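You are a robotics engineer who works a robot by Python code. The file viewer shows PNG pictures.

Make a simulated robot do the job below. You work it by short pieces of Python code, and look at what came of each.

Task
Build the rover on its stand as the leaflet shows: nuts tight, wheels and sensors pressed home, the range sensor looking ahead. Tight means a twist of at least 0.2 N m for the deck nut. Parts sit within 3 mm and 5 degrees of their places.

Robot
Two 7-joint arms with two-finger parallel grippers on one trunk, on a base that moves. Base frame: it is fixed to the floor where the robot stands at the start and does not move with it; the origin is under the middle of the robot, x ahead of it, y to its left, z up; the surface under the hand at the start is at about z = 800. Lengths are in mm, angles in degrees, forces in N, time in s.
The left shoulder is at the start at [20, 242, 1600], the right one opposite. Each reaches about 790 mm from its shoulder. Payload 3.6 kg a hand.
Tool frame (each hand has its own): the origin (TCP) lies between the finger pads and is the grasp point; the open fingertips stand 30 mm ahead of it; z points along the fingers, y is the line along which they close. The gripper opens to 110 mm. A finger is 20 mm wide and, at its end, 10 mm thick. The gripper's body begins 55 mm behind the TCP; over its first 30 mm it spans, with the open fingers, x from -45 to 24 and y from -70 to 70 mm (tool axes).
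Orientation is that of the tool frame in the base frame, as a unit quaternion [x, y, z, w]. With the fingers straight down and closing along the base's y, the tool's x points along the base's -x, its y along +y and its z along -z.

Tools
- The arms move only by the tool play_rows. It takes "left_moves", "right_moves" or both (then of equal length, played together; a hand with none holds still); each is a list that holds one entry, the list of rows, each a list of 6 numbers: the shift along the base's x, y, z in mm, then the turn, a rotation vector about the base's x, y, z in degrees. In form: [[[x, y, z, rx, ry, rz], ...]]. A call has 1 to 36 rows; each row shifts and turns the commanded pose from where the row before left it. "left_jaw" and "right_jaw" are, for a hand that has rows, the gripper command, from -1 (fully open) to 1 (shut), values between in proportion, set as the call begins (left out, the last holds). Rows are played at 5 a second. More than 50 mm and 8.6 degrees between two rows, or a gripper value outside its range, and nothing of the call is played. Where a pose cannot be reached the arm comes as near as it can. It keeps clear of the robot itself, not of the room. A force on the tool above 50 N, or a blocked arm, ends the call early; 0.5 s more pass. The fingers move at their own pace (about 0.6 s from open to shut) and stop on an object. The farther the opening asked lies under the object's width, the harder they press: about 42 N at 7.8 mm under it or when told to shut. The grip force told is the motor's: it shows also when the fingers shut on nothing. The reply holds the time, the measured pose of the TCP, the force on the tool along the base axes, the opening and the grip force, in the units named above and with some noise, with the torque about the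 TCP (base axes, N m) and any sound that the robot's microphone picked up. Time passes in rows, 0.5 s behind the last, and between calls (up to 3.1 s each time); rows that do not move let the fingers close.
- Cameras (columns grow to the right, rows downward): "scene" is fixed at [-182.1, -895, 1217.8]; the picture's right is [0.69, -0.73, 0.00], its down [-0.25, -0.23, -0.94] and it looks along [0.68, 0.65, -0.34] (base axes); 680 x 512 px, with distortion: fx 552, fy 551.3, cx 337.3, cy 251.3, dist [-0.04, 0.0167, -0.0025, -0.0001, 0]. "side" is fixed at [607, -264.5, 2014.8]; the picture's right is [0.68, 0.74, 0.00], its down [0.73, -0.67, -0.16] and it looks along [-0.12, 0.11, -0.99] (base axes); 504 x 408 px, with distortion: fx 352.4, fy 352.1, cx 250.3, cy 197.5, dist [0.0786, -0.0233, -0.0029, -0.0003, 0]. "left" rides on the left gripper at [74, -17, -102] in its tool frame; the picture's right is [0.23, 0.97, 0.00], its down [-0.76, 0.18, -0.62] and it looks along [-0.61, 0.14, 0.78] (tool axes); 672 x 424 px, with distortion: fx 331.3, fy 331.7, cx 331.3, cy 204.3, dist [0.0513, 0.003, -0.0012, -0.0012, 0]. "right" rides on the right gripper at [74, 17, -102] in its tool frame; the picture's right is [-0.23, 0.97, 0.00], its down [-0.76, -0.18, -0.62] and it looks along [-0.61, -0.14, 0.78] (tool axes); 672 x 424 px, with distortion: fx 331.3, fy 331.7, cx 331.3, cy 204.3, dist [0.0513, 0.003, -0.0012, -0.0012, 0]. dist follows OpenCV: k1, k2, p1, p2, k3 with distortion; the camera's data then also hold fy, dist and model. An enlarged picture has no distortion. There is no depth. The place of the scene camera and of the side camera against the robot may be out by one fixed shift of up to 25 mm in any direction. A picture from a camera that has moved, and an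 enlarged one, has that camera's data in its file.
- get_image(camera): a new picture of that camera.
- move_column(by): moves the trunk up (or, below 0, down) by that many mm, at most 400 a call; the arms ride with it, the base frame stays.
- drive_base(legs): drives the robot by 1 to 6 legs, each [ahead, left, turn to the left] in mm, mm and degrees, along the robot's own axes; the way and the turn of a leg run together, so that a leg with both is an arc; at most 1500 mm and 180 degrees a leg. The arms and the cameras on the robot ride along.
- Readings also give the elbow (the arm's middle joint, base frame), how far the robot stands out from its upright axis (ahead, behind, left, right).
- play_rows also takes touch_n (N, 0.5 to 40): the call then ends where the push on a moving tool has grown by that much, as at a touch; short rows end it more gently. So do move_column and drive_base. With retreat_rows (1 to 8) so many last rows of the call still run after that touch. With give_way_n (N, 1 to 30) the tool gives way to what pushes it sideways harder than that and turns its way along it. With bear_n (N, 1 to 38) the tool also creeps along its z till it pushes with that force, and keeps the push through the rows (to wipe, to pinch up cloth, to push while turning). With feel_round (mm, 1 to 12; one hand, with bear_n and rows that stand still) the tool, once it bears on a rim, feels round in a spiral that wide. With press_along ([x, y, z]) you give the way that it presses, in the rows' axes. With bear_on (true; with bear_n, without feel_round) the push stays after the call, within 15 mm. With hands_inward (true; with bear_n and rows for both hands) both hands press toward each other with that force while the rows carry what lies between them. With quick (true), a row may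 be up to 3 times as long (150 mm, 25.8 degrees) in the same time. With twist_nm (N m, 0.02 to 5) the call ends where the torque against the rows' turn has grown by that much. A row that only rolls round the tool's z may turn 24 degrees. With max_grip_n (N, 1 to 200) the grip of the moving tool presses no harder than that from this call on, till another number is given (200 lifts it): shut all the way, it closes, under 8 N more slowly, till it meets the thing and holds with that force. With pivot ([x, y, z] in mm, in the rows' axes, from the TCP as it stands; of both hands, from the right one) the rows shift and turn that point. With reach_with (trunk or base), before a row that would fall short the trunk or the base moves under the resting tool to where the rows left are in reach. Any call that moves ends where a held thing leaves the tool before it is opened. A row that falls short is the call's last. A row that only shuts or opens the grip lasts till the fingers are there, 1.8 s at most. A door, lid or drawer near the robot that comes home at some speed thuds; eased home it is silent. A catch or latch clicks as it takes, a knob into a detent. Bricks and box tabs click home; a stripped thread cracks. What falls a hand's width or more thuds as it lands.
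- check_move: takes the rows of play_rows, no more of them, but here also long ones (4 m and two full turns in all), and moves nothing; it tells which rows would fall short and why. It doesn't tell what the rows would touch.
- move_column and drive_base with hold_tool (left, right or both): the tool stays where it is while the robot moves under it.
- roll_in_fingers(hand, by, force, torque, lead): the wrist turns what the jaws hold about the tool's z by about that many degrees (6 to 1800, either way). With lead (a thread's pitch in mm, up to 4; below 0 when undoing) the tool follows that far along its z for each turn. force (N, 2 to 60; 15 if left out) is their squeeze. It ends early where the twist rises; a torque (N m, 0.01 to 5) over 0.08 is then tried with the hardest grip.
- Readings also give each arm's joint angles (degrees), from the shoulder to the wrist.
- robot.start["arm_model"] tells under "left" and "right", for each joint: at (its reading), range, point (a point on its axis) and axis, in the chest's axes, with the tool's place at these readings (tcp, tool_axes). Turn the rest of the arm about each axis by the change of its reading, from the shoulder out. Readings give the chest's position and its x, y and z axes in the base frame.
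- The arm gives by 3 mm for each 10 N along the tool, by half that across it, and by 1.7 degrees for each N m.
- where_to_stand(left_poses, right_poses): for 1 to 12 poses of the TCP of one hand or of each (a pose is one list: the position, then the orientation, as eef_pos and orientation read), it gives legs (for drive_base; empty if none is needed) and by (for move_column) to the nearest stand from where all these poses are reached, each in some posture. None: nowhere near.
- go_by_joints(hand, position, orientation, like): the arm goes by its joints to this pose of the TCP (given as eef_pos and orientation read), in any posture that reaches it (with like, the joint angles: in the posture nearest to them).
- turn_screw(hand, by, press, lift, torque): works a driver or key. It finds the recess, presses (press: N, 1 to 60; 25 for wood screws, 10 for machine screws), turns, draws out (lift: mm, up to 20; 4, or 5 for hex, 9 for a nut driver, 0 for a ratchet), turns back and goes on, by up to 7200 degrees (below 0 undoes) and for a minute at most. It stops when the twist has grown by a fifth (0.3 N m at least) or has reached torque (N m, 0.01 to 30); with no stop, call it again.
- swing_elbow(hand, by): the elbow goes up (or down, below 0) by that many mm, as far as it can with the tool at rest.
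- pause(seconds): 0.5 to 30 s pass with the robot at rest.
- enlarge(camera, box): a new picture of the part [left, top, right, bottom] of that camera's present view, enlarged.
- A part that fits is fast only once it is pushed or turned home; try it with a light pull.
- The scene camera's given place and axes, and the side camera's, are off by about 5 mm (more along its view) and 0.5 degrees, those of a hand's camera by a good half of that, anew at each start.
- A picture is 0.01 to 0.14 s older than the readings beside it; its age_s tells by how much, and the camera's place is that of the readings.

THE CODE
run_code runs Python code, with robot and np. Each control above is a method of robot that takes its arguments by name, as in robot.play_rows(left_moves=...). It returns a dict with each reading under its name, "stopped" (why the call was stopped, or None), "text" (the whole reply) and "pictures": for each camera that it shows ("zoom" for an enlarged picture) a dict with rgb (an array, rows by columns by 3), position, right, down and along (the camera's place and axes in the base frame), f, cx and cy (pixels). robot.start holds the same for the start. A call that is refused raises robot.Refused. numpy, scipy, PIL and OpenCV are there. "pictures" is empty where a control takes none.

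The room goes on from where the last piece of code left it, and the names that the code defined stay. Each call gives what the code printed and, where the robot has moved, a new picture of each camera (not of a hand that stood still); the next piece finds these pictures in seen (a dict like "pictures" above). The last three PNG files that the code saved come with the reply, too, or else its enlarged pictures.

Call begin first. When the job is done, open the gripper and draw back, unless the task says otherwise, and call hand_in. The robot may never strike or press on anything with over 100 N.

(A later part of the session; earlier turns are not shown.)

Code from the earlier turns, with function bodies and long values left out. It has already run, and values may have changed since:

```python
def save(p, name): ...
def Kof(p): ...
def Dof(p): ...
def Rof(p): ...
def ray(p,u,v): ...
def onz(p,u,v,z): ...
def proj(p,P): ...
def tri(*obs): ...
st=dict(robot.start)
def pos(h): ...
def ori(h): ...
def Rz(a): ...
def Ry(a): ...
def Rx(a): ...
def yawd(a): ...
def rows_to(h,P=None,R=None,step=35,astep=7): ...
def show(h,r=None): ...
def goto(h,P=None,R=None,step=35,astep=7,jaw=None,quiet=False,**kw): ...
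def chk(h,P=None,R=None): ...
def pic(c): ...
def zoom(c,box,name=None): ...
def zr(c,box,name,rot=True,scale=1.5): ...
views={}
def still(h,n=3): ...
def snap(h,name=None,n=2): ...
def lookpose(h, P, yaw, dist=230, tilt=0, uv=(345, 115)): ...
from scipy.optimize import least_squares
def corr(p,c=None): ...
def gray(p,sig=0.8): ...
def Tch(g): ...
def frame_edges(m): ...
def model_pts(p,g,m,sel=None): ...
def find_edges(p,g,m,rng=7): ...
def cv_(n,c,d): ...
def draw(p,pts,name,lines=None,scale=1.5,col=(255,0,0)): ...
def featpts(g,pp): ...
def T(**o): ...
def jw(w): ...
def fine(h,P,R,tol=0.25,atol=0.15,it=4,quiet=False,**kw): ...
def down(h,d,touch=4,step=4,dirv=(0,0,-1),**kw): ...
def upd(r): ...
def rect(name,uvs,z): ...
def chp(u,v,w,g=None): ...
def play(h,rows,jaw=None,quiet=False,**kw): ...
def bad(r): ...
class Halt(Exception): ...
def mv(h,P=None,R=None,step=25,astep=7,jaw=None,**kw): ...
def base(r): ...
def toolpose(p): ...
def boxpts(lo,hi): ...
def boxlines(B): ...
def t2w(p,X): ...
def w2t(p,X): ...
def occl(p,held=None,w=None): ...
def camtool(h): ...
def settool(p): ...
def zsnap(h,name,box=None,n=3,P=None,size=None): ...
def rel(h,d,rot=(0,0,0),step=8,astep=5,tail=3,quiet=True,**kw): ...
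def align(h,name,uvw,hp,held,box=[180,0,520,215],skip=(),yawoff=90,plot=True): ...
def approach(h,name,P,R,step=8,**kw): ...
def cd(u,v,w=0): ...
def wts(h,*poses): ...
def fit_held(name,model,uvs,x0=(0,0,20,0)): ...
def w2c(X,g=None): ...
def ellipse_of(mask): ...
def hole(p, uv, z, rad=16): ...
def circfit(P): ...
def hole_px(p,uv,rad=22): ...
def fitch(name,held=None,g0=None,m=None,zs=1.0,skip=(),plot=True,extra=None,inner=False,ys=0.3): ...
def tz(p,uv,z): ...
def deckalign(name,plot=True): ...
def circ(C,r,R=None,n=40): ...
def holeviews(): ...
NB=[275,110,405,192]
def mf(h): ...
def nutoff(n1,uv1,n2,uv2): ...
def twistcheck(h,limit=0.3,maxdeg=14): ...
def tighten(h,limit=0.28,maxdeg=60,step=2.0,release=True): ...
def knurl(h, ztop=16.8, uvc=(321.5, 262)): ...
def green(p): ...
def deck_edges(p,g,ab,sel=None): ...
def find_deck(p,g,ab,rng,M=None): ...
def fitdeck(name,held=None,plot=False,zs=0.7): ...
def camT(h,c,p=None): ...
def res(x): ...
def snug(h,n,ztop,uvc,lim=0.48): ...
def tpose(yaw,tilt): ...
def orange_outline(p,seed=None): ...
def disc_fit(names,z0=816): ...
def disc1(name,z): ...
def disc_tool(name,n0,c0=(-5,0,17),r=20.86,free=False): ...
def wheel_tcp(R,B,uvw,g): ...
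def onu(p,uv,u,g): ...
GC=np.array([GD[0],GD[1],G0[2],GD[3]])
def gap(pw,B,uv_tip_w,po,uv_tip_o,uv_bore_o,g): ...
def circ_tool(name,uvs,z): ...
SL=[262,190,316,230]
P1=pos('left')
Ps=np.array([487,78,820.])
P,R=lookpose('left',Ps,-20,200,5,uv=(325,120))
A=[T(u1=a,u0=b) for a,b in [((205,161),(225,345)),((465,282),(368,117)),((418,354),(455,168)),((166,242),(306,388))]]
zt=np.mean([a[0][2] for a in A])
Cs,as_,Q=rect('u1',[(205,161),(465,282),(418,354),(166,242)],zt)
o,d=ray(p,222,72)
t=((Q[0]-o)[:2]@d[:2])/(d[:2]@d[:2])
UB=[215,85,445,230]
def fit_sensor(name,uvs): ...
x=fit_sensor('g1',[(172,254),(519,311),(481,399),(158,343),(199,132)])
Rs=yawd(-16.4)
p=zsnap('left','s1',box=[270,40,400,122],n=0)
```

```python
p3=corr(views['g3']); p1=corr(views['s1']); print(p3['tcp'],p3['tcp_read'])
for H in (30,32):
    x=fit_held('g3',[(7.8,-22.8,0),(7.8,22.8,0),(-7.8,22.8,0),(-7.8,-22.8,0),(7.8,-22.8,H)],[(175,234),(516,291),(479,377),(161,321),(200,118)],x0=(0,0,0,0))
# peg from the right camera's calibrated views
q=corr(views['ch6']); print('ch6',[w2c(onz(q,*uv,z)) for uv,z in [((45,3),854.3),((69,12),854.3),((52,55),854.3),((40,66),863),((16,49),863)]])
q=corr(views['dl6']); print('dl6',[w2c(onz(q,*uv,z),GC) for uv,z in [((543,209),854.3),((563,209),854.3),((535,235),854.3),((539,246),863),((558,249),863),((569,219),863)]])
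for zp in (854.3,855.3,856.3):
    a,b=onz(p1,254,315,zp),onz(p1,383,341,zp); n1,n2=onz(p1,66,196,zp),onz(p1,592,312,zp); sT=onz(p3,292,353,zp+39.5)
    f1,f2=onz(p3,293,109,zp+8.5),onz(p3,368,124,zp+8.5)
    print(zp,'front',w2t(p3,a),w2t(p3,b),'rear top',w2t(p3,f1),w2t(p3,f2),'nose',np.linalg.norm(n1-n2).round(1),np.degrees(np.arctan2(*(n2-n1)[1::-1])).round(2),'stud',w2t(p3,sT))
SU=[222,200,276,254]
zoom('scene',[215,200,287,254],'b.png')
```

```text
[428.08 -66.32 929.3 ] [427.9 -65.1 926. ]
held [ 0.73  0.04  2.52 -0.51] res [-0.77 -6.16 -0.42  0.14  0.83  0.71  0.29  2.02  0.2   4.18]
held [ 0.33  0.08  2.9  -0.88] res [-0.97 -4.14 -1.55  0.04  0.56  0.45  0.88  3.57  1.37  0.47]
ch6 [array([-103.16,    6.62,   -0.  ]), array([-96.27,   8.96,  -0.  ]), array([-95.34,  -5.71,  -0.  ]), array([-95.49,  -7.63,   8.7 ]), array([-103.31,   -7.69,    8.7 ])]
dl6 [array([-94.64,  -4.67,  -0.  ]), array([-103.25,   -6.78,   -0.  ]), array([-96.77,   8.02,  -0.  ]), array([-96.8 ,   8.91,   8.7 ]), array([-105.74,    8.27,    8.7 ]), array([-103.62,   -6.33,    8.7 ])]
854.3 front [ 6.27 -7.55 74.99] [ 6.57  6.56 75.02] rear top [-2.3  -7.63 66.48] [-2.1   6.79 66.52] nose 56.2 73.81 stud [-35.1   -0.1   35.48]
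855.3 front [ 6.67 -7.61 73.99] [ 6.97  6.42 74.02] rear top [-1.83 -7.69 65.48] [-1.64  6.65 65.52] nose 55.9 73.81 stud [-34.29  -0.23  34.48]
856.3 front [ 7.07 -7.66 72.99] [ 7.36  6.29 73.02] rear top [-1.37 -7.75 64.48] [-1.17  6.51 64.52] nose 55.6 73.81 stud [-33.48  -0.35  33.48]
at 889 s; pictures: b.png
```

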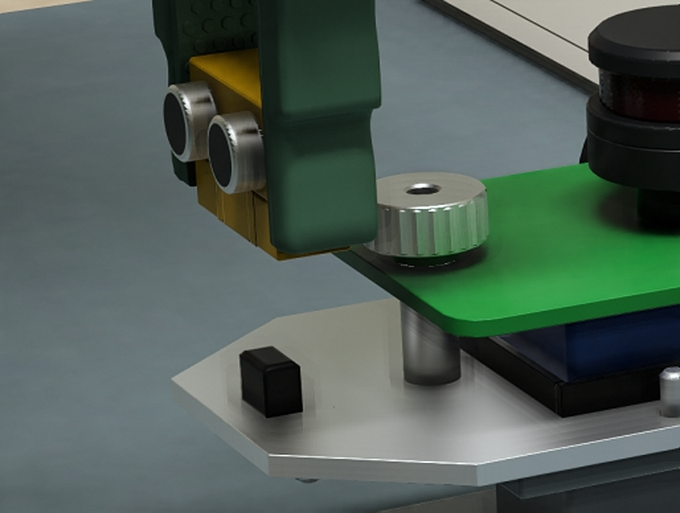

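```python
n1,n2=w2t(p3,onz(p1,66,196,855)),w2t(p3,onz(p1,592,312,855)); e1,e2=tz(p3,(161,321),2.8),tz(p3,(479,377),2.8)
an=np.degrees(np.arctan2((n2-n1)[0],(n2-n1)[1])); ae=np.degrees(np.arctan2((e2-e1)[0],(e2-e1)[1])); print(an,ae,(e1+e2)/2,np.linalg.norm(e2-e1))
d=p3['R'].apply([2.3,-0.6,0])
rel('left',[d[0],d[1],-26.5],(0,0,an-ae),step=3,tail=4,touch_n=3); show('left')
p=zsnap('left','g4',box=[270,95,400,177],n=0)
zoom('scene',[222,222,267,256],'b.png')
```

```text
0.49563453969355625 0.2119786156262818 [-7.07  0.04  2.8 ] 45.63766137788749
left t 891.4 pos [423.5 -64.6 901. ] ypr [-16.33   0.02   0.11] F [0.2, -0.1, -1.7] T [0.0, 0.02, 0.02] w 45.0 g 32.4 stop: None
at 891 s; pictures: scene, left, side, g4.png, b.png
```

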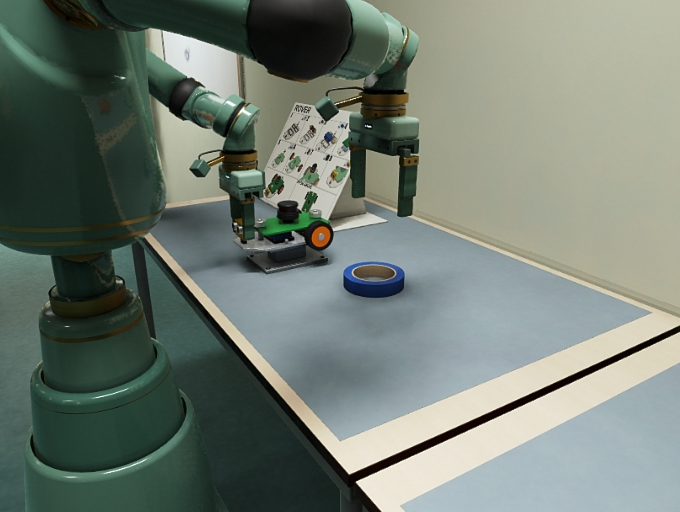

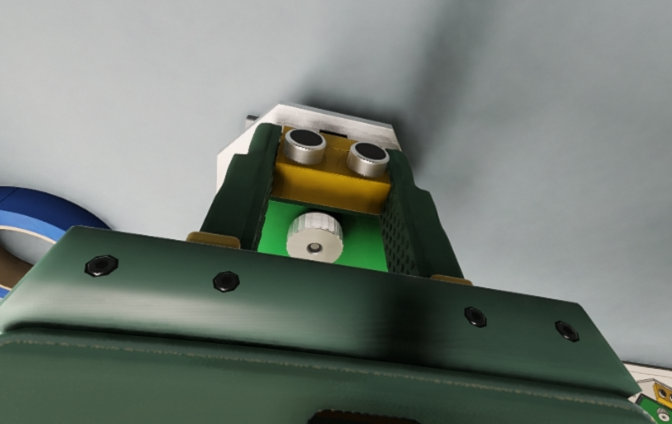

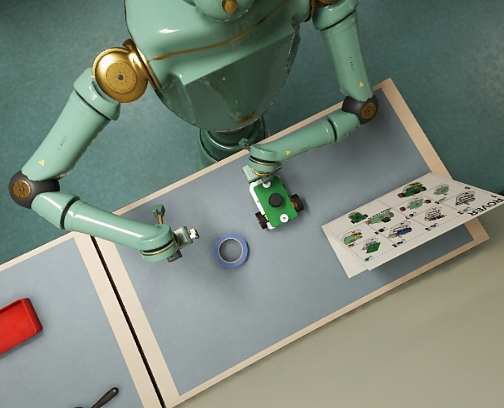

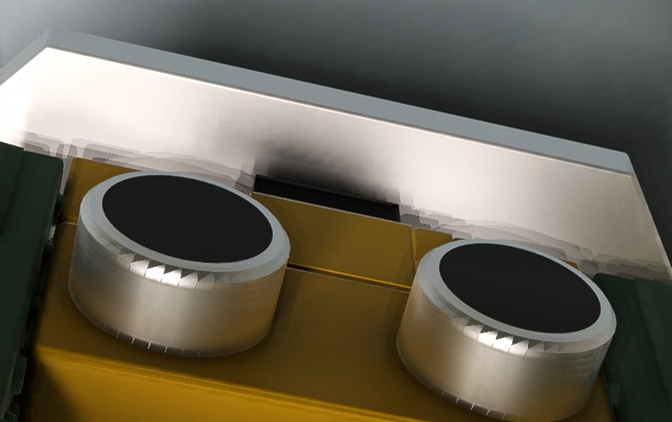

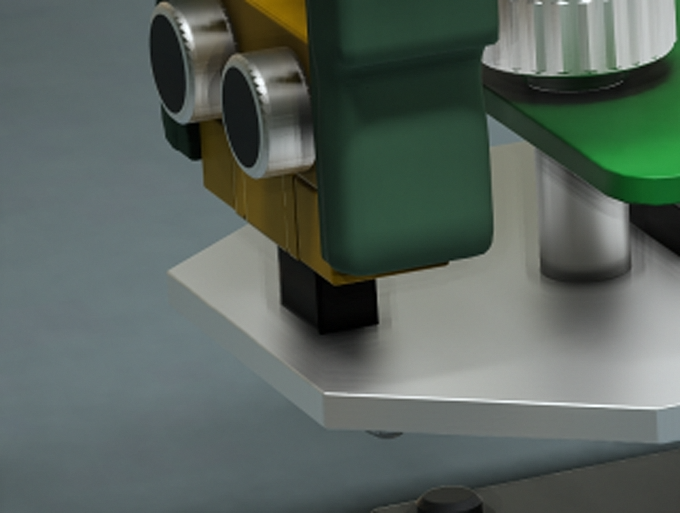

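```python
p4=corr(views['g4'])
zt=least_squares(lambda z:[np.linalg.norm(tz(p4,(47,47),z[0])-tz(p4,(631,175),z[0]))-56],[48.]).x[0]
a,b=tz(p4,(256,174),zt),tz(p4,(399,205),zt); print(zt,a,b,(a+b)/2)
e=(a+b)/2-[4,0,0]-[0.7,0.05,0]; print('offset',e)
d=p4['R'].apply([np.clip(e[0],-0.6,0.6),np.clip(e[1],-1,1),0]); rel('left',[d[0],d[1],0],tail=2)
P0=pos('left')
r=down('left',16,touch=3.5,step=0.8); print('went',pos('left')-P0)
zoom('scene',[222,222,267,256],'b.png')
```

```text
47.64962868415967 [ 3.81 -6.12 47.65] [ 3.74  8.01 47.65] [ 3.78  0.94 47.65]
offset [-0.92  0.89 47.65]
   SOUND heard: snap
left t 896.4 pos [423.3 -65.8 888.9] ypr [-16.33   0.     0.  ] F [-0.9, 0.5, 1.5] T [0.02, 0.03, 0.01] w 45.0 g 32.5 stop: stopped in row 18 (left hand): the force on the tool changed by as much as was asked; the commanded pose now lies on the row's line, as far along as the tool got
   | left joints allow a turn about the tool's z of: [300.0, -40.0]
   | heard: snap
   | stopped in row 18 (left hand): the force on the tool changed by as much as was asked; the commanded pose now lies on the row's line, as far along as the tool got
went [ -0.8  -2.5 -12.3]
at 896 s; pictures: scene, left, side, b.png
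```

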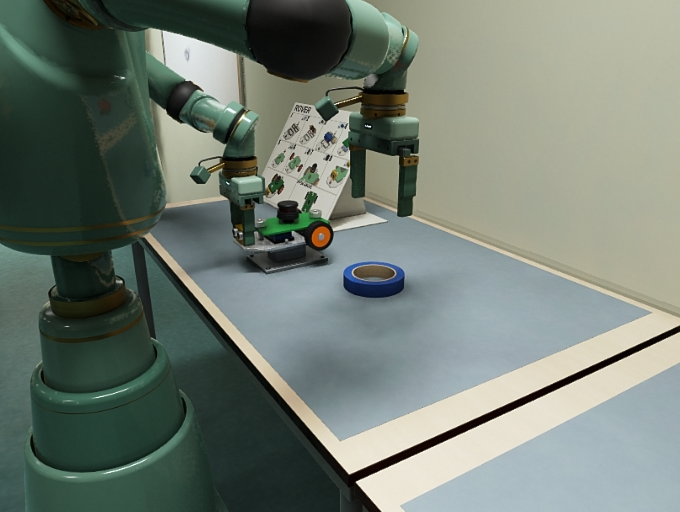

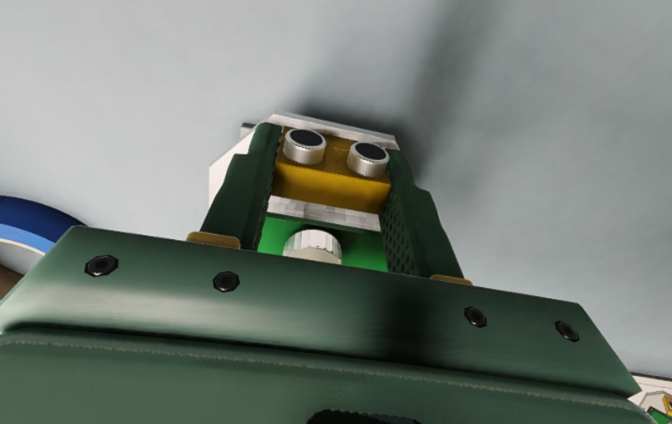

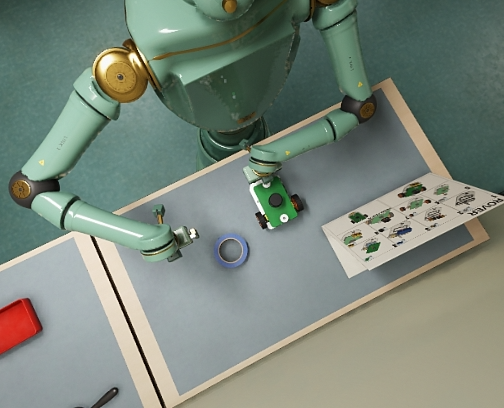

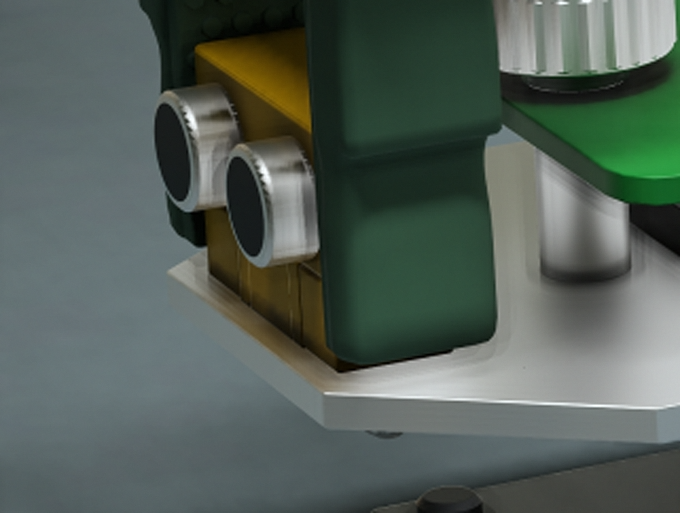

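```python
P1=pos('left')
r=play('left',[[0]*6]*6,bear_n=4,quiet=True); print('push',mf('left'),pos('left')-P1)
for k in range(8):
    rel('left',[0,0,0.6],tail=3); f=mf('left'); print(k,f,pos('left')-P1)
    if f[2]<-1.0: break
zoom('scene',[222,222,267,256],'a.png')
rel('left',[0,0,-1.2],tail=3); print(mf('left'))
play('left',[[0]*6]*4,jaw=jw(66),quiet=True)
rel('left',[0,0,95],step=10)
P,R=lookpose('left',chp(-15,0,30,GC),-106.4,290,-10,uv=(325,115)); print(P); 
mv('left',P,R,jaw=-1); zsnap('left','f0',box=[150,0,500,221])
zoom('scene',[222,188,342,278],'b.png')
```

```text
push [-1.25 -2.86  3.09] [0.  0.1 0. ]
0 [-0.85 -2.64  3.41] [0.  0.1 0. ]
1 [-1.18 -2.82  1.9 ] [0.  0.1 0. ]
2 [-1.87 -1.27  0.94] [0.1 0.1 0. ]
3 [-2.6  -1.81  1.  ] [0.1 0.1 0. ]
4 [-2.33 -1.84 -2.03] [0.1 0.1 0. ]
[-2.35 -1.64  1.19]
[ 502.9   -76.49 1052.73]
at 911 s; pictures: scene, left, side, a.png, f0.png, b.png
```

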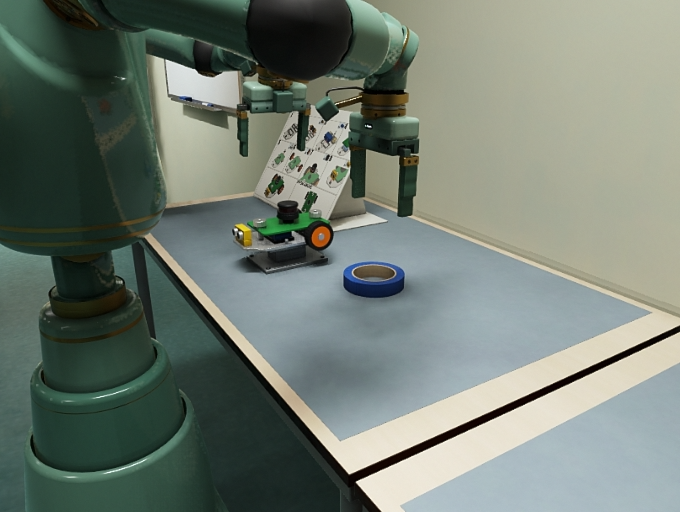

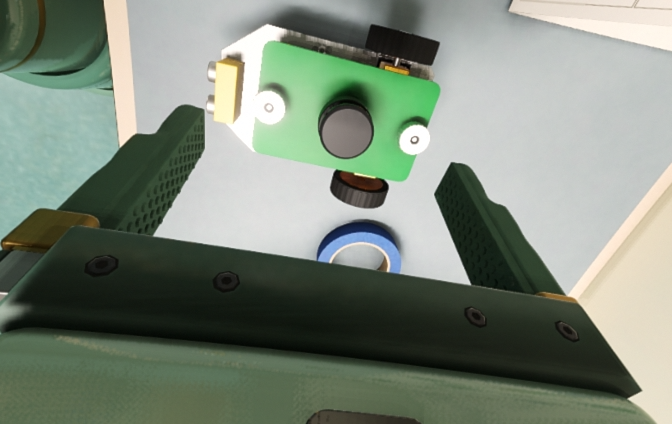

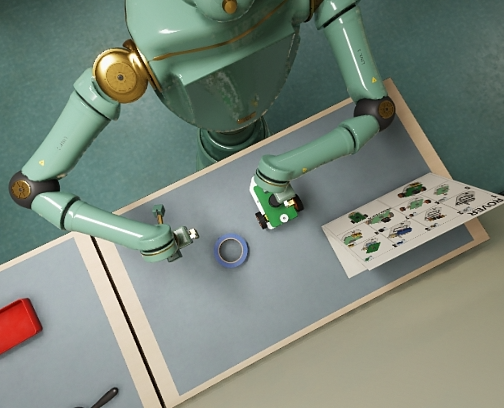

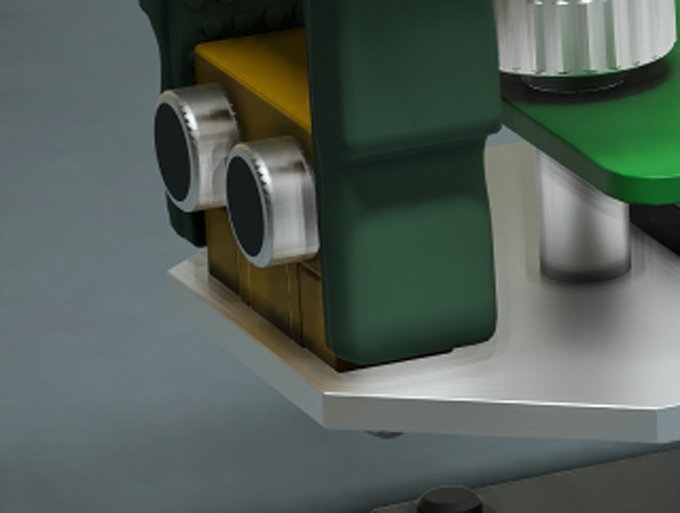

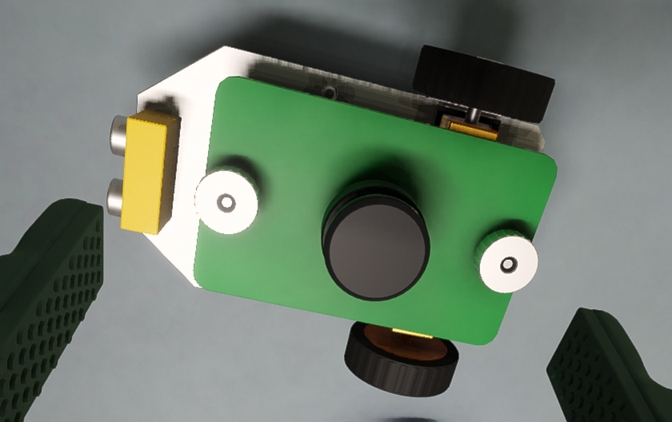

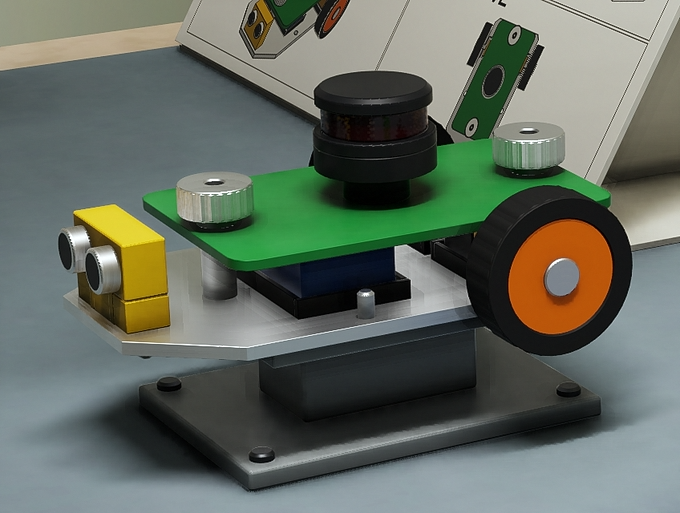

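```python
mv('left',[480,240,1050],yawd(-16),step=30)
Rn=yawd(15)
mv('right',chp(62,0,150,GC),Rn,step=25,jaw=jw(42)); still('right',2)
mv('right',chp(62,0,92,GC),Rn,step=10)
p=zsnap('right','r1',box=[275,75,405,157]); show('right')
```

```text
left t 913.6 pos [ 481.9  204.2 1051.5] ypr [-25.54   0.85   0.63] F [-0.9, 0.6, 0.2] T [-0.01, -0.04, -0.01] w 109.7 g 0.0 stop: None
   | left hand out of reach, approached as far as the arm can: row 12 (row 12: joint 4 at its end (1 is at the shoulder); short by 9.0 mm and 3.0 degrees)
   | left joints allow a turn about the tool's z of: [300.0, -70.0]
Traceback (most recent call last):
  File "code125", line 2, in <module>
    mv('left',[480,240,1050],yawd(-16),step=30)
    ~~^^^^^^^^^^^^^^^^^^^^^^^^^^^^^^^^^^^^^^^^^
  File "code27", line 12, in mv
    if bad(r): raise Halt('move fell short')
               ^^^^^^^^^^^^^^^^^^^^^^^^^^^^^
Halt: move fell short
at 914 s; pictures: scene, left, side
```

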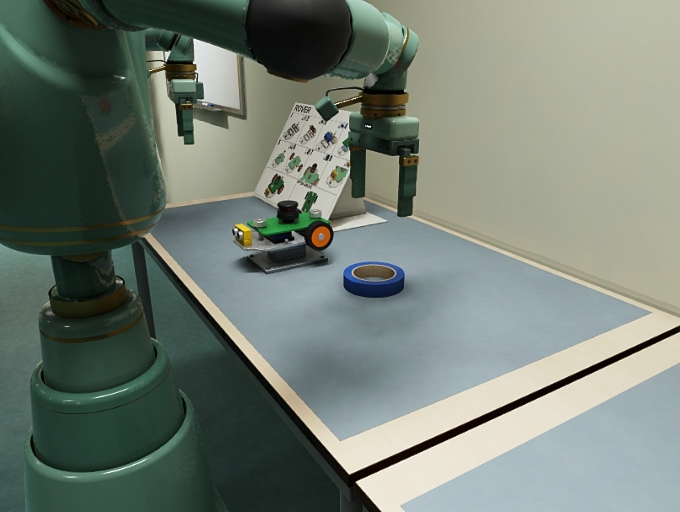

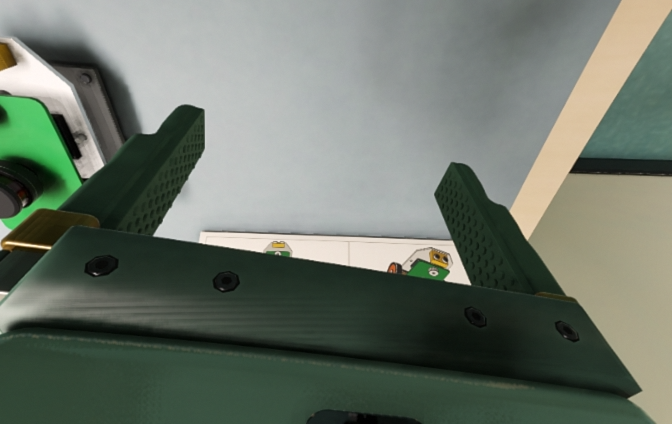

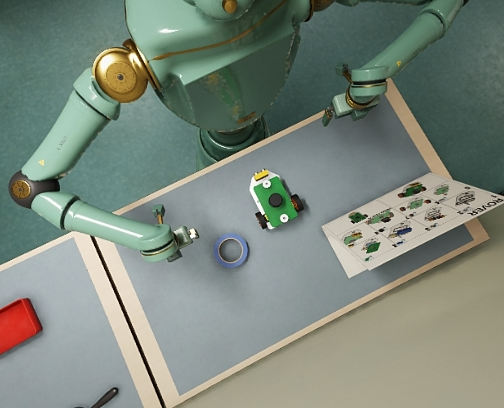

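```python
r=robot.pause(seconds=1)
print(r['text'][:1500])
from PIL import Image
for cam in ['scene','side']:
    p=robot.get_image(camera=cam)['pictures'][cam]
    c=np.array([518.3,-91.9,870.])-np.array(p['position'])
    x=c@np.array(p['right']);y=c@np.array(p['down']);z=c@np.array(p['along'])
    u=p['cx']+p['f']*x/z; v=p['cy']+p['f']*y/z
    print(cam,u,v)
    h=70 if cam=='scene' else 50
    q=robot.enlarge(camera=cam,box=[int(u-h*1.3),int(v-h),int(u+h*1.3),int(v+h)])['pictures']['zoom']
    Image.fromarray(q['rgb']).save(f'final_{cam}.png')
Image.fromarray(robot.get_image(camera='scene')['pictures']['scene']['rgb']).save('final_full.png')
```

```text
t: 914.6
left_eef_pos: [481.8, 204.5, 1051.3]
left_orientation: [0.222, 0.975, 0.008, -0.005]
left_contact_force: [0.0, 0.0, 0.0]
left_mean force: [0.06, 0.05, -0.22]
left_wrist_torque: [-0.03, -0.02, 0.02]
left_grip_width: 109.7
left_grasp_force: 0.0
left_joint angles: [70.4, 68.3, -79.8, 144.0, 112.2, -111.1, 100.6]
left_elbow: [454.0, 489.1, 1248.9]
right_eef_pos: [428.7, -400.4, 1020.1]
right_orientation: [0.14, 0.99, 0.003, -0.003]
right_contact_force: [0.2, 0.4, 0.0]
right_mean force: [-0.26, 0.35, 0.03]
right_wrist_torque: [0.01, 0.02, -0.02]
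right_grip_width: 109.8
right_grasp_force: 0.1
right_joint angles: [57.2, 69.5, -64.0, 116.2, 109.6, -106.3, 78.7]
right_elbow: [165.1, -515.4, 1226.7]
trunk travel left (down, up): [-414.0, 349.0]
robot x, y, heading: [152.2, 33.0, -15.1]
stands out: [437.0, 302.0, 583.0, 597.0]
chest position: [171.7, 27.0, 1300.5]
chest axes: [[0.9628, -0.2624, -0.065], [0.2629, 0.9648, 0.0], [0.0627, -0.0171, 0.9979]]
scene 285.8005370677307 235.48438331939903
side 270.68128927343577 199.53577509450002
at 915 s; pictures: scene, side, final_scene.png, final_side.png, final_full.png
```

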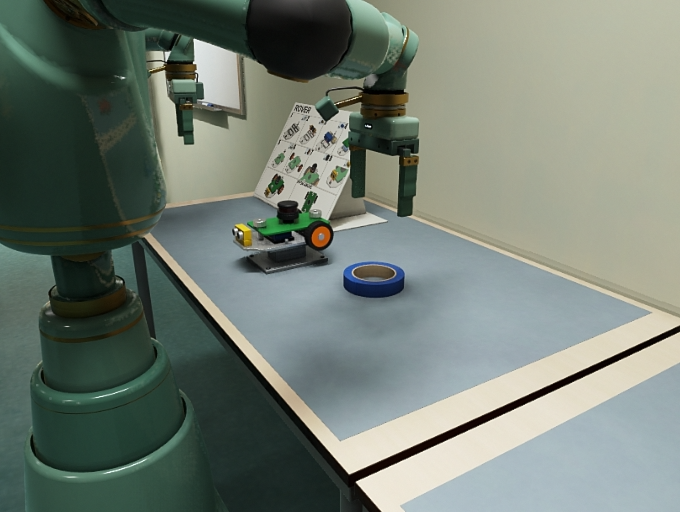

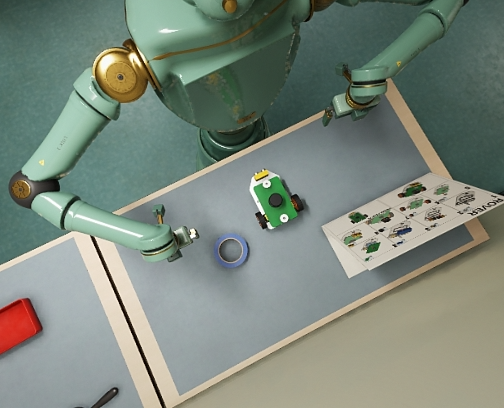

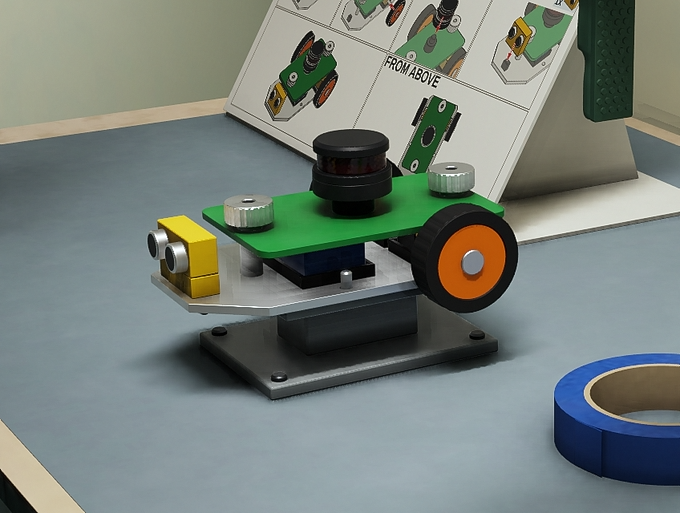

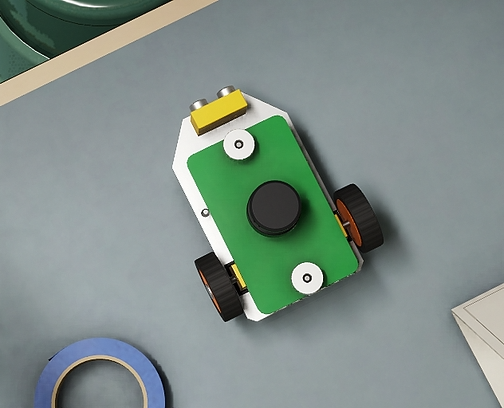

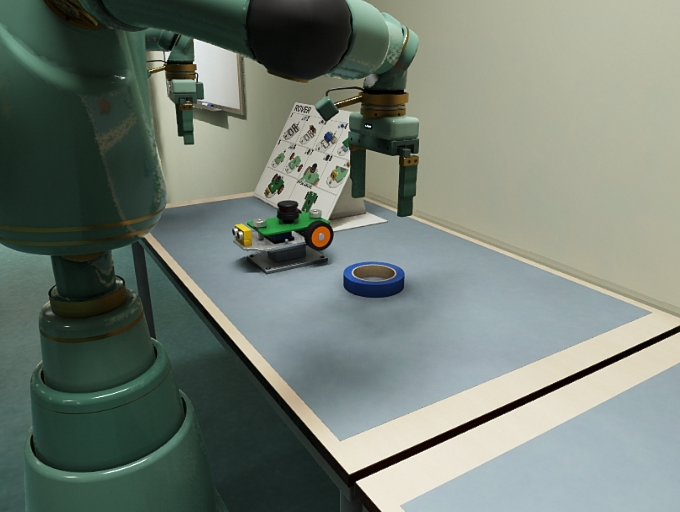

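```python
import inspect
upd(robot.pause(seconds=0.5))
mv('right',chp(62,0,160,GC),yawd(15),jaw=jw(42))
r=mv('right',chp(62,0,92,GC),yawd(15),step=12)
still('right',3)
show('right',st) if False else None
print(pos('right'))
p=zsnap('right','rn',box=[240,60,440,190])
print(p['rgb'].shape)
C=chp(62,0,896.2-854.3,GC); print(C, proj(p,np.array([C])))
```

```text
[ 576.8 -109.9  946.7]
(422, 672, 3)
[ 577.66 -109.64  896.2 ] [[317.82 240.33]]
at 921 s; pictures: scene, right, side, rn.png
```

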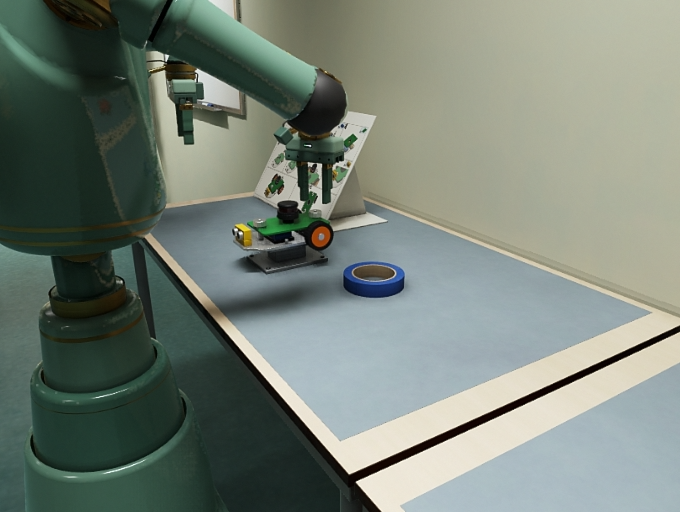

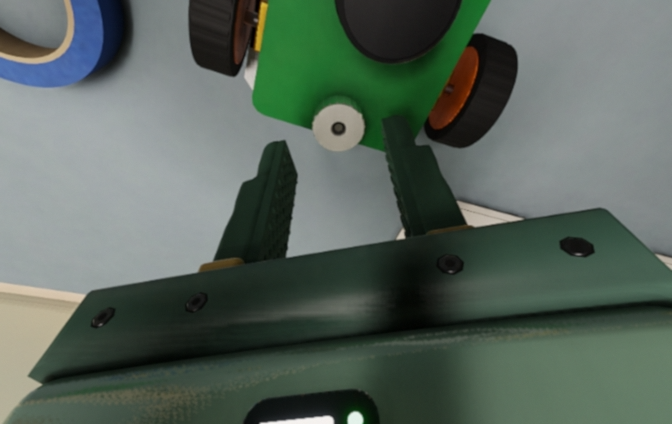

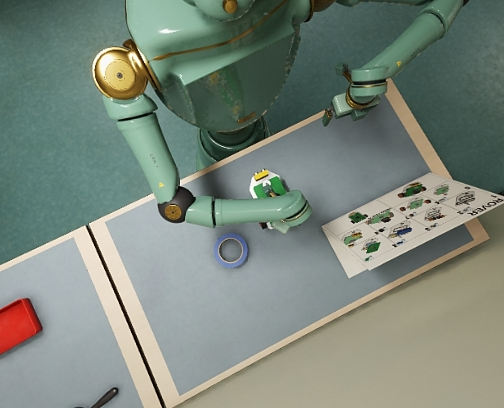

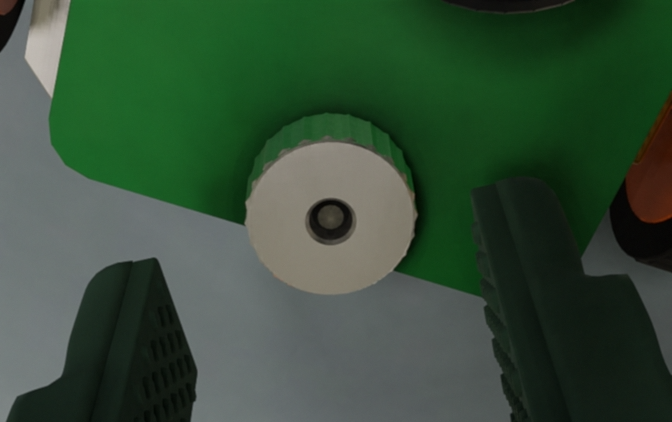

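```python
print('raw',onz(p,331,221,896.2))
pc=corr(p)
print('corr',onz(pc,331,221,896.2), 'tool', tz(pc,(331,221),pos('right')[2]-896.2))
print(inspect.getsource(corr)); print(pos('right'), ori('right').as_matrix().round(3))
```

```text
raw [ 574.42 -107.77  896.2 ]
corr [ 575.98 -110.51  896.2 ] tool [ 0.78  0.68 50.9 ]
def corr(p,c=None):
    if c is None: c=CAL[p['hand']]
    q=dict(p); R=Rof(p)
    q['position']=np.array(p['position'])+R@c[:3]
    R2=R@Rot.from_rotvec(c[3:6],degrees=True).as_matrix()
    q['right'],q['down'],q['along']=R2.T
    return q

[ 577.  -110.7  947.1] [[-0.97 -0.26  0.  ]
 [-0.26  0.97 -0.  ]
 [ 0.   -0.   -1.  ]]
at 921 s; pictures: none, as the robot has not moved
```

```python
P=pos('right'); d=np.array([576.0,-110.4,914.3])-P
rel('right',[d[0],d[1],0])
r=rel('right',[0,0,d[2]],step=4,touch_n=4)
print(r['stopped'],pos('right'),st['right_contact_force'])
p=zsnap('right','rn',box=NB)
```

```text
None [ 575.9 -109.4  915.2] [-0.1, -0.3, 0.1]
at 925 s; pictures: scene, right, side, rn.png
```

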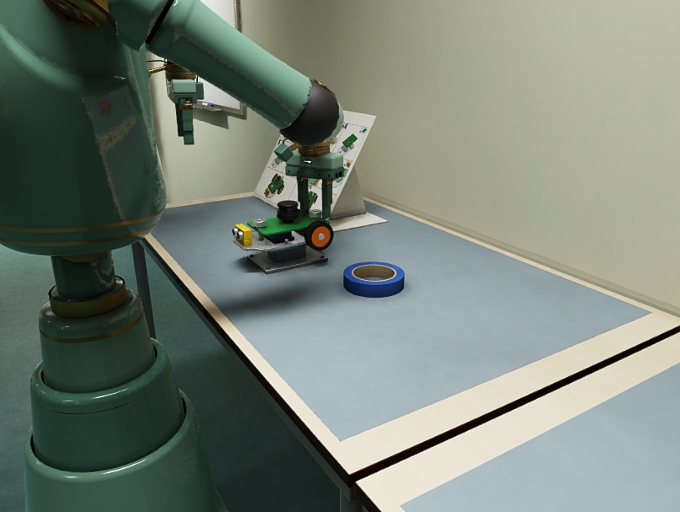

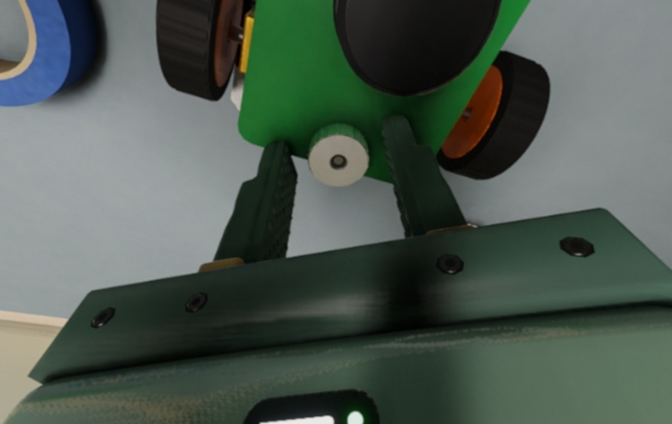

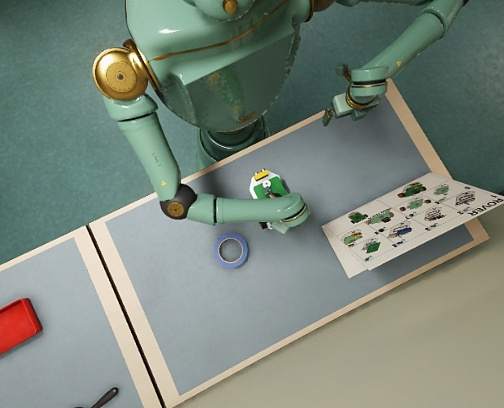

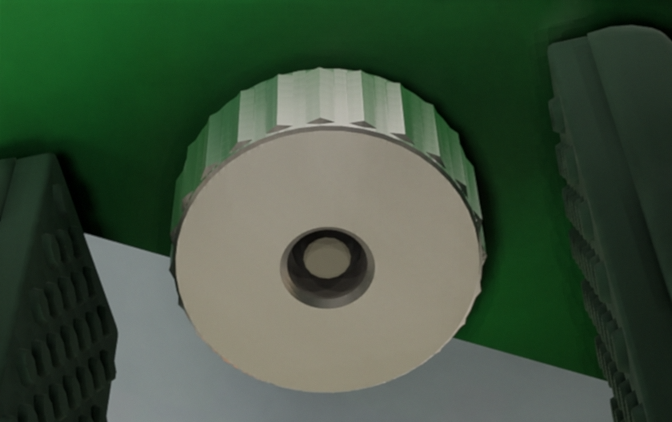

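```python
print(tz(corr(p),(327,267),18.5))
rel('right',[0.1,-0.3,-1.0],step=1)
print(pos('right'))
snug('right',4,17.5,(324,264),lim=0.36)
print(pos('right'),st['right_grip_width'])
```

```text
[ 0.93  0.19 18.5 ]
[ 576.6 -111.4  913.9]
t0 0.12
0 moving 0.34 rest [0.27, 0.16, 0.19] slip 2.4 nut turned 2.6 [0.5, 1.0, 1.6]
1 moving 0.33 rest [0.24, 0.18, 0.12] slip 3.3 nut turned 4.4 [0.4, 3.1, 1.9]
2 moving 0.3 rest [0.24, 0.16, 0.11] slip 3.6 nut turned 5.8 [-0.6, 4.4, 1.4]
3 moving 0.23 rest [0.18, 0.14, 0.17] slip 3.7 nut turned 7.0 [-0.2, 3.9, 1.5]
[ 576.3 -110.2  913.2] 41.6
at 939 s; pictures: scene, right, side, kn.png
```

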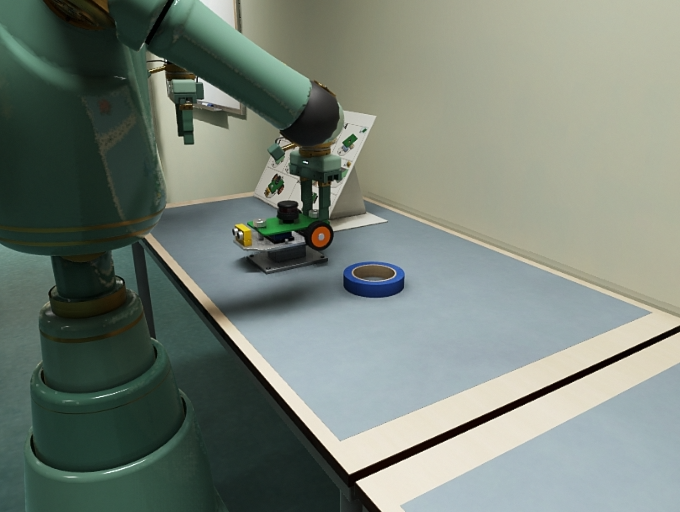

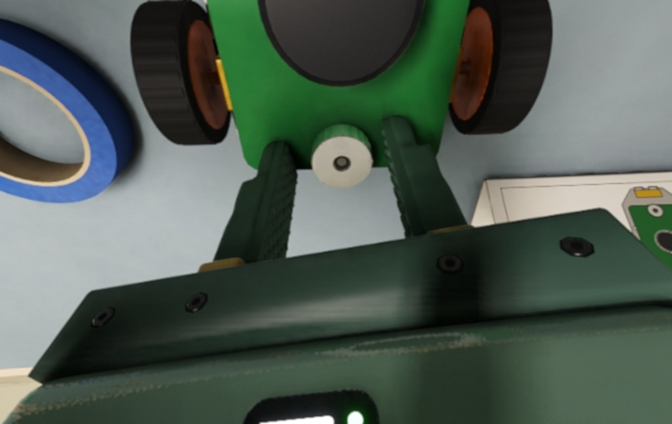

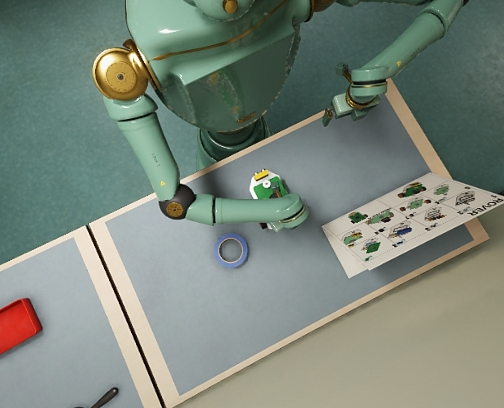

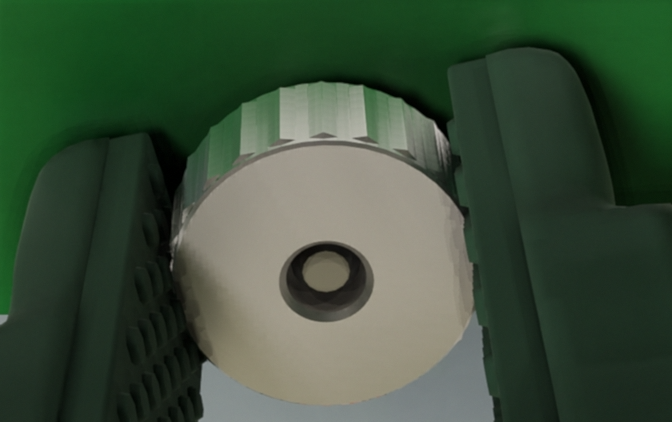

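```python
r=rel('right',[0,0,40],step=5,touch_n=5); print(r['stopped'],pos('right'))
mv('right',pos('right')+[0,0,75],yawd(-16),step=15)
q=zsnap('right','top',box=[200,0,480,176])
mv('right',np.array([430,-400,1020.]),yawd(-16),jaw=-1)
r=robot.pause(seconds=3); print(r['right_eef_pos'],r['right_grip_width'],r['left_eef_pos'],r['left_grip_width'])
for cam,(u,v,h) in {'scene':(286,235,55),'side':(273,200,42)}.items():
    q=robot.enlarge(camera=cam,box=[int(u-h*1.3),int(v-h),int(u+h*1.3),int(v+h)])['pictures']['zoom']
    Image.fromarray(q['rgb']).save(f'final_{cam}.png')
```

```text
None [ 574.9 -110.7  954.2]
[433.0, -400.3, 1021.4] 109.6 [481.8, 205.1, 1051.8] 109.7
at 950 s; pictures: scene, right, side, top.png, final_scene.png, final_side.png
```

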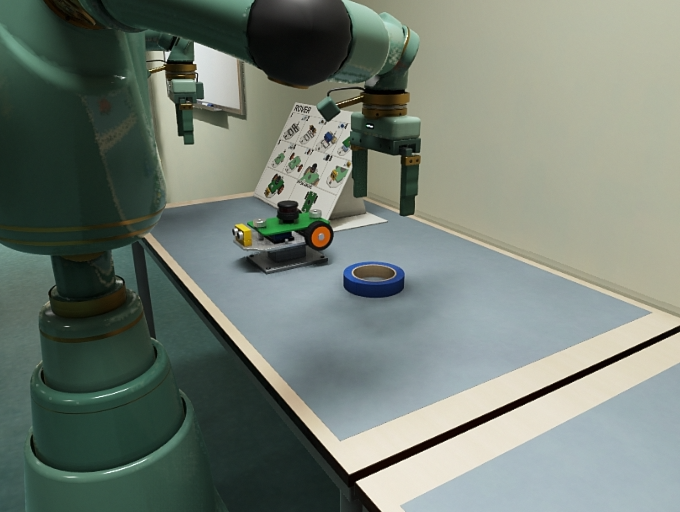

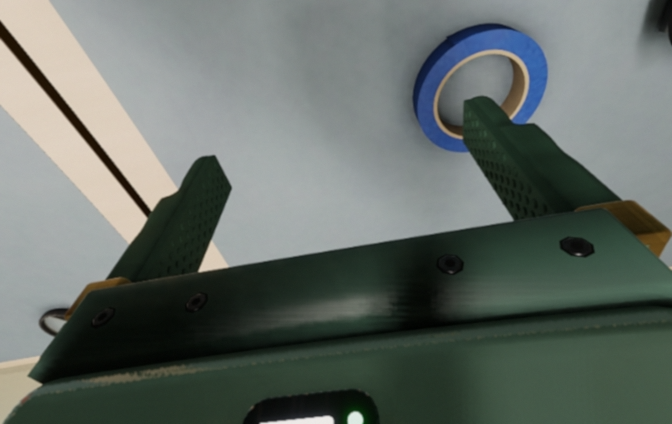

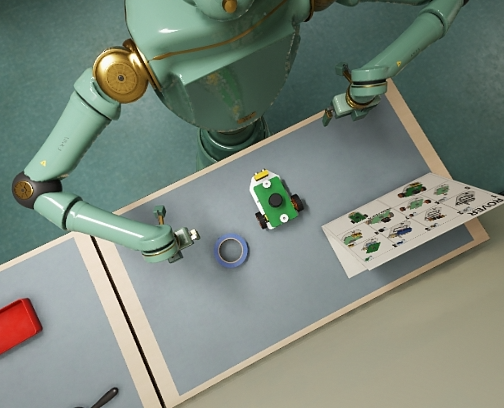

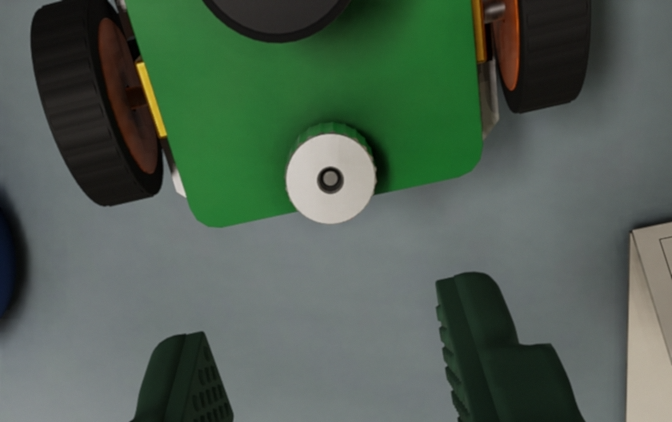

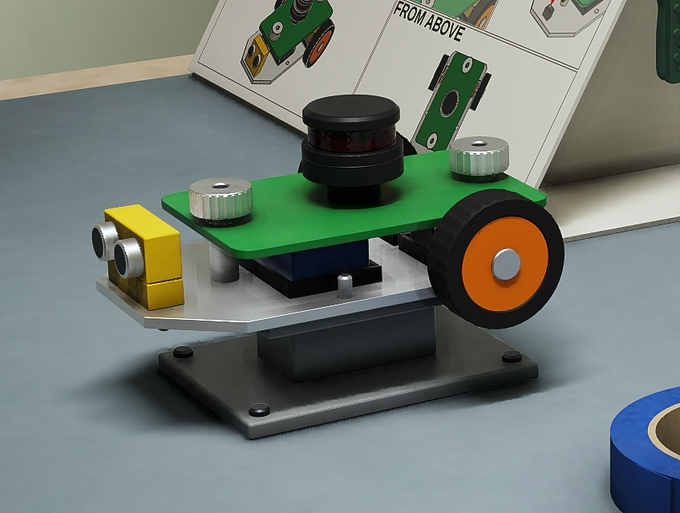

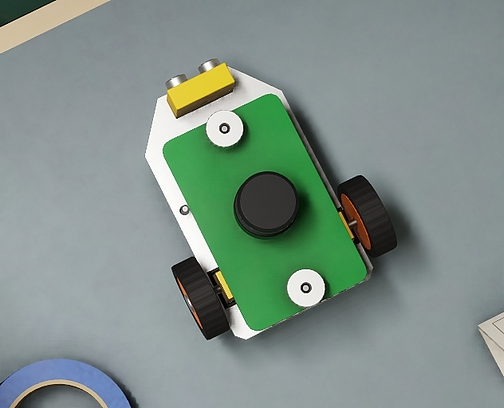

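Request:
hand_in()

```text
Handed in.
```

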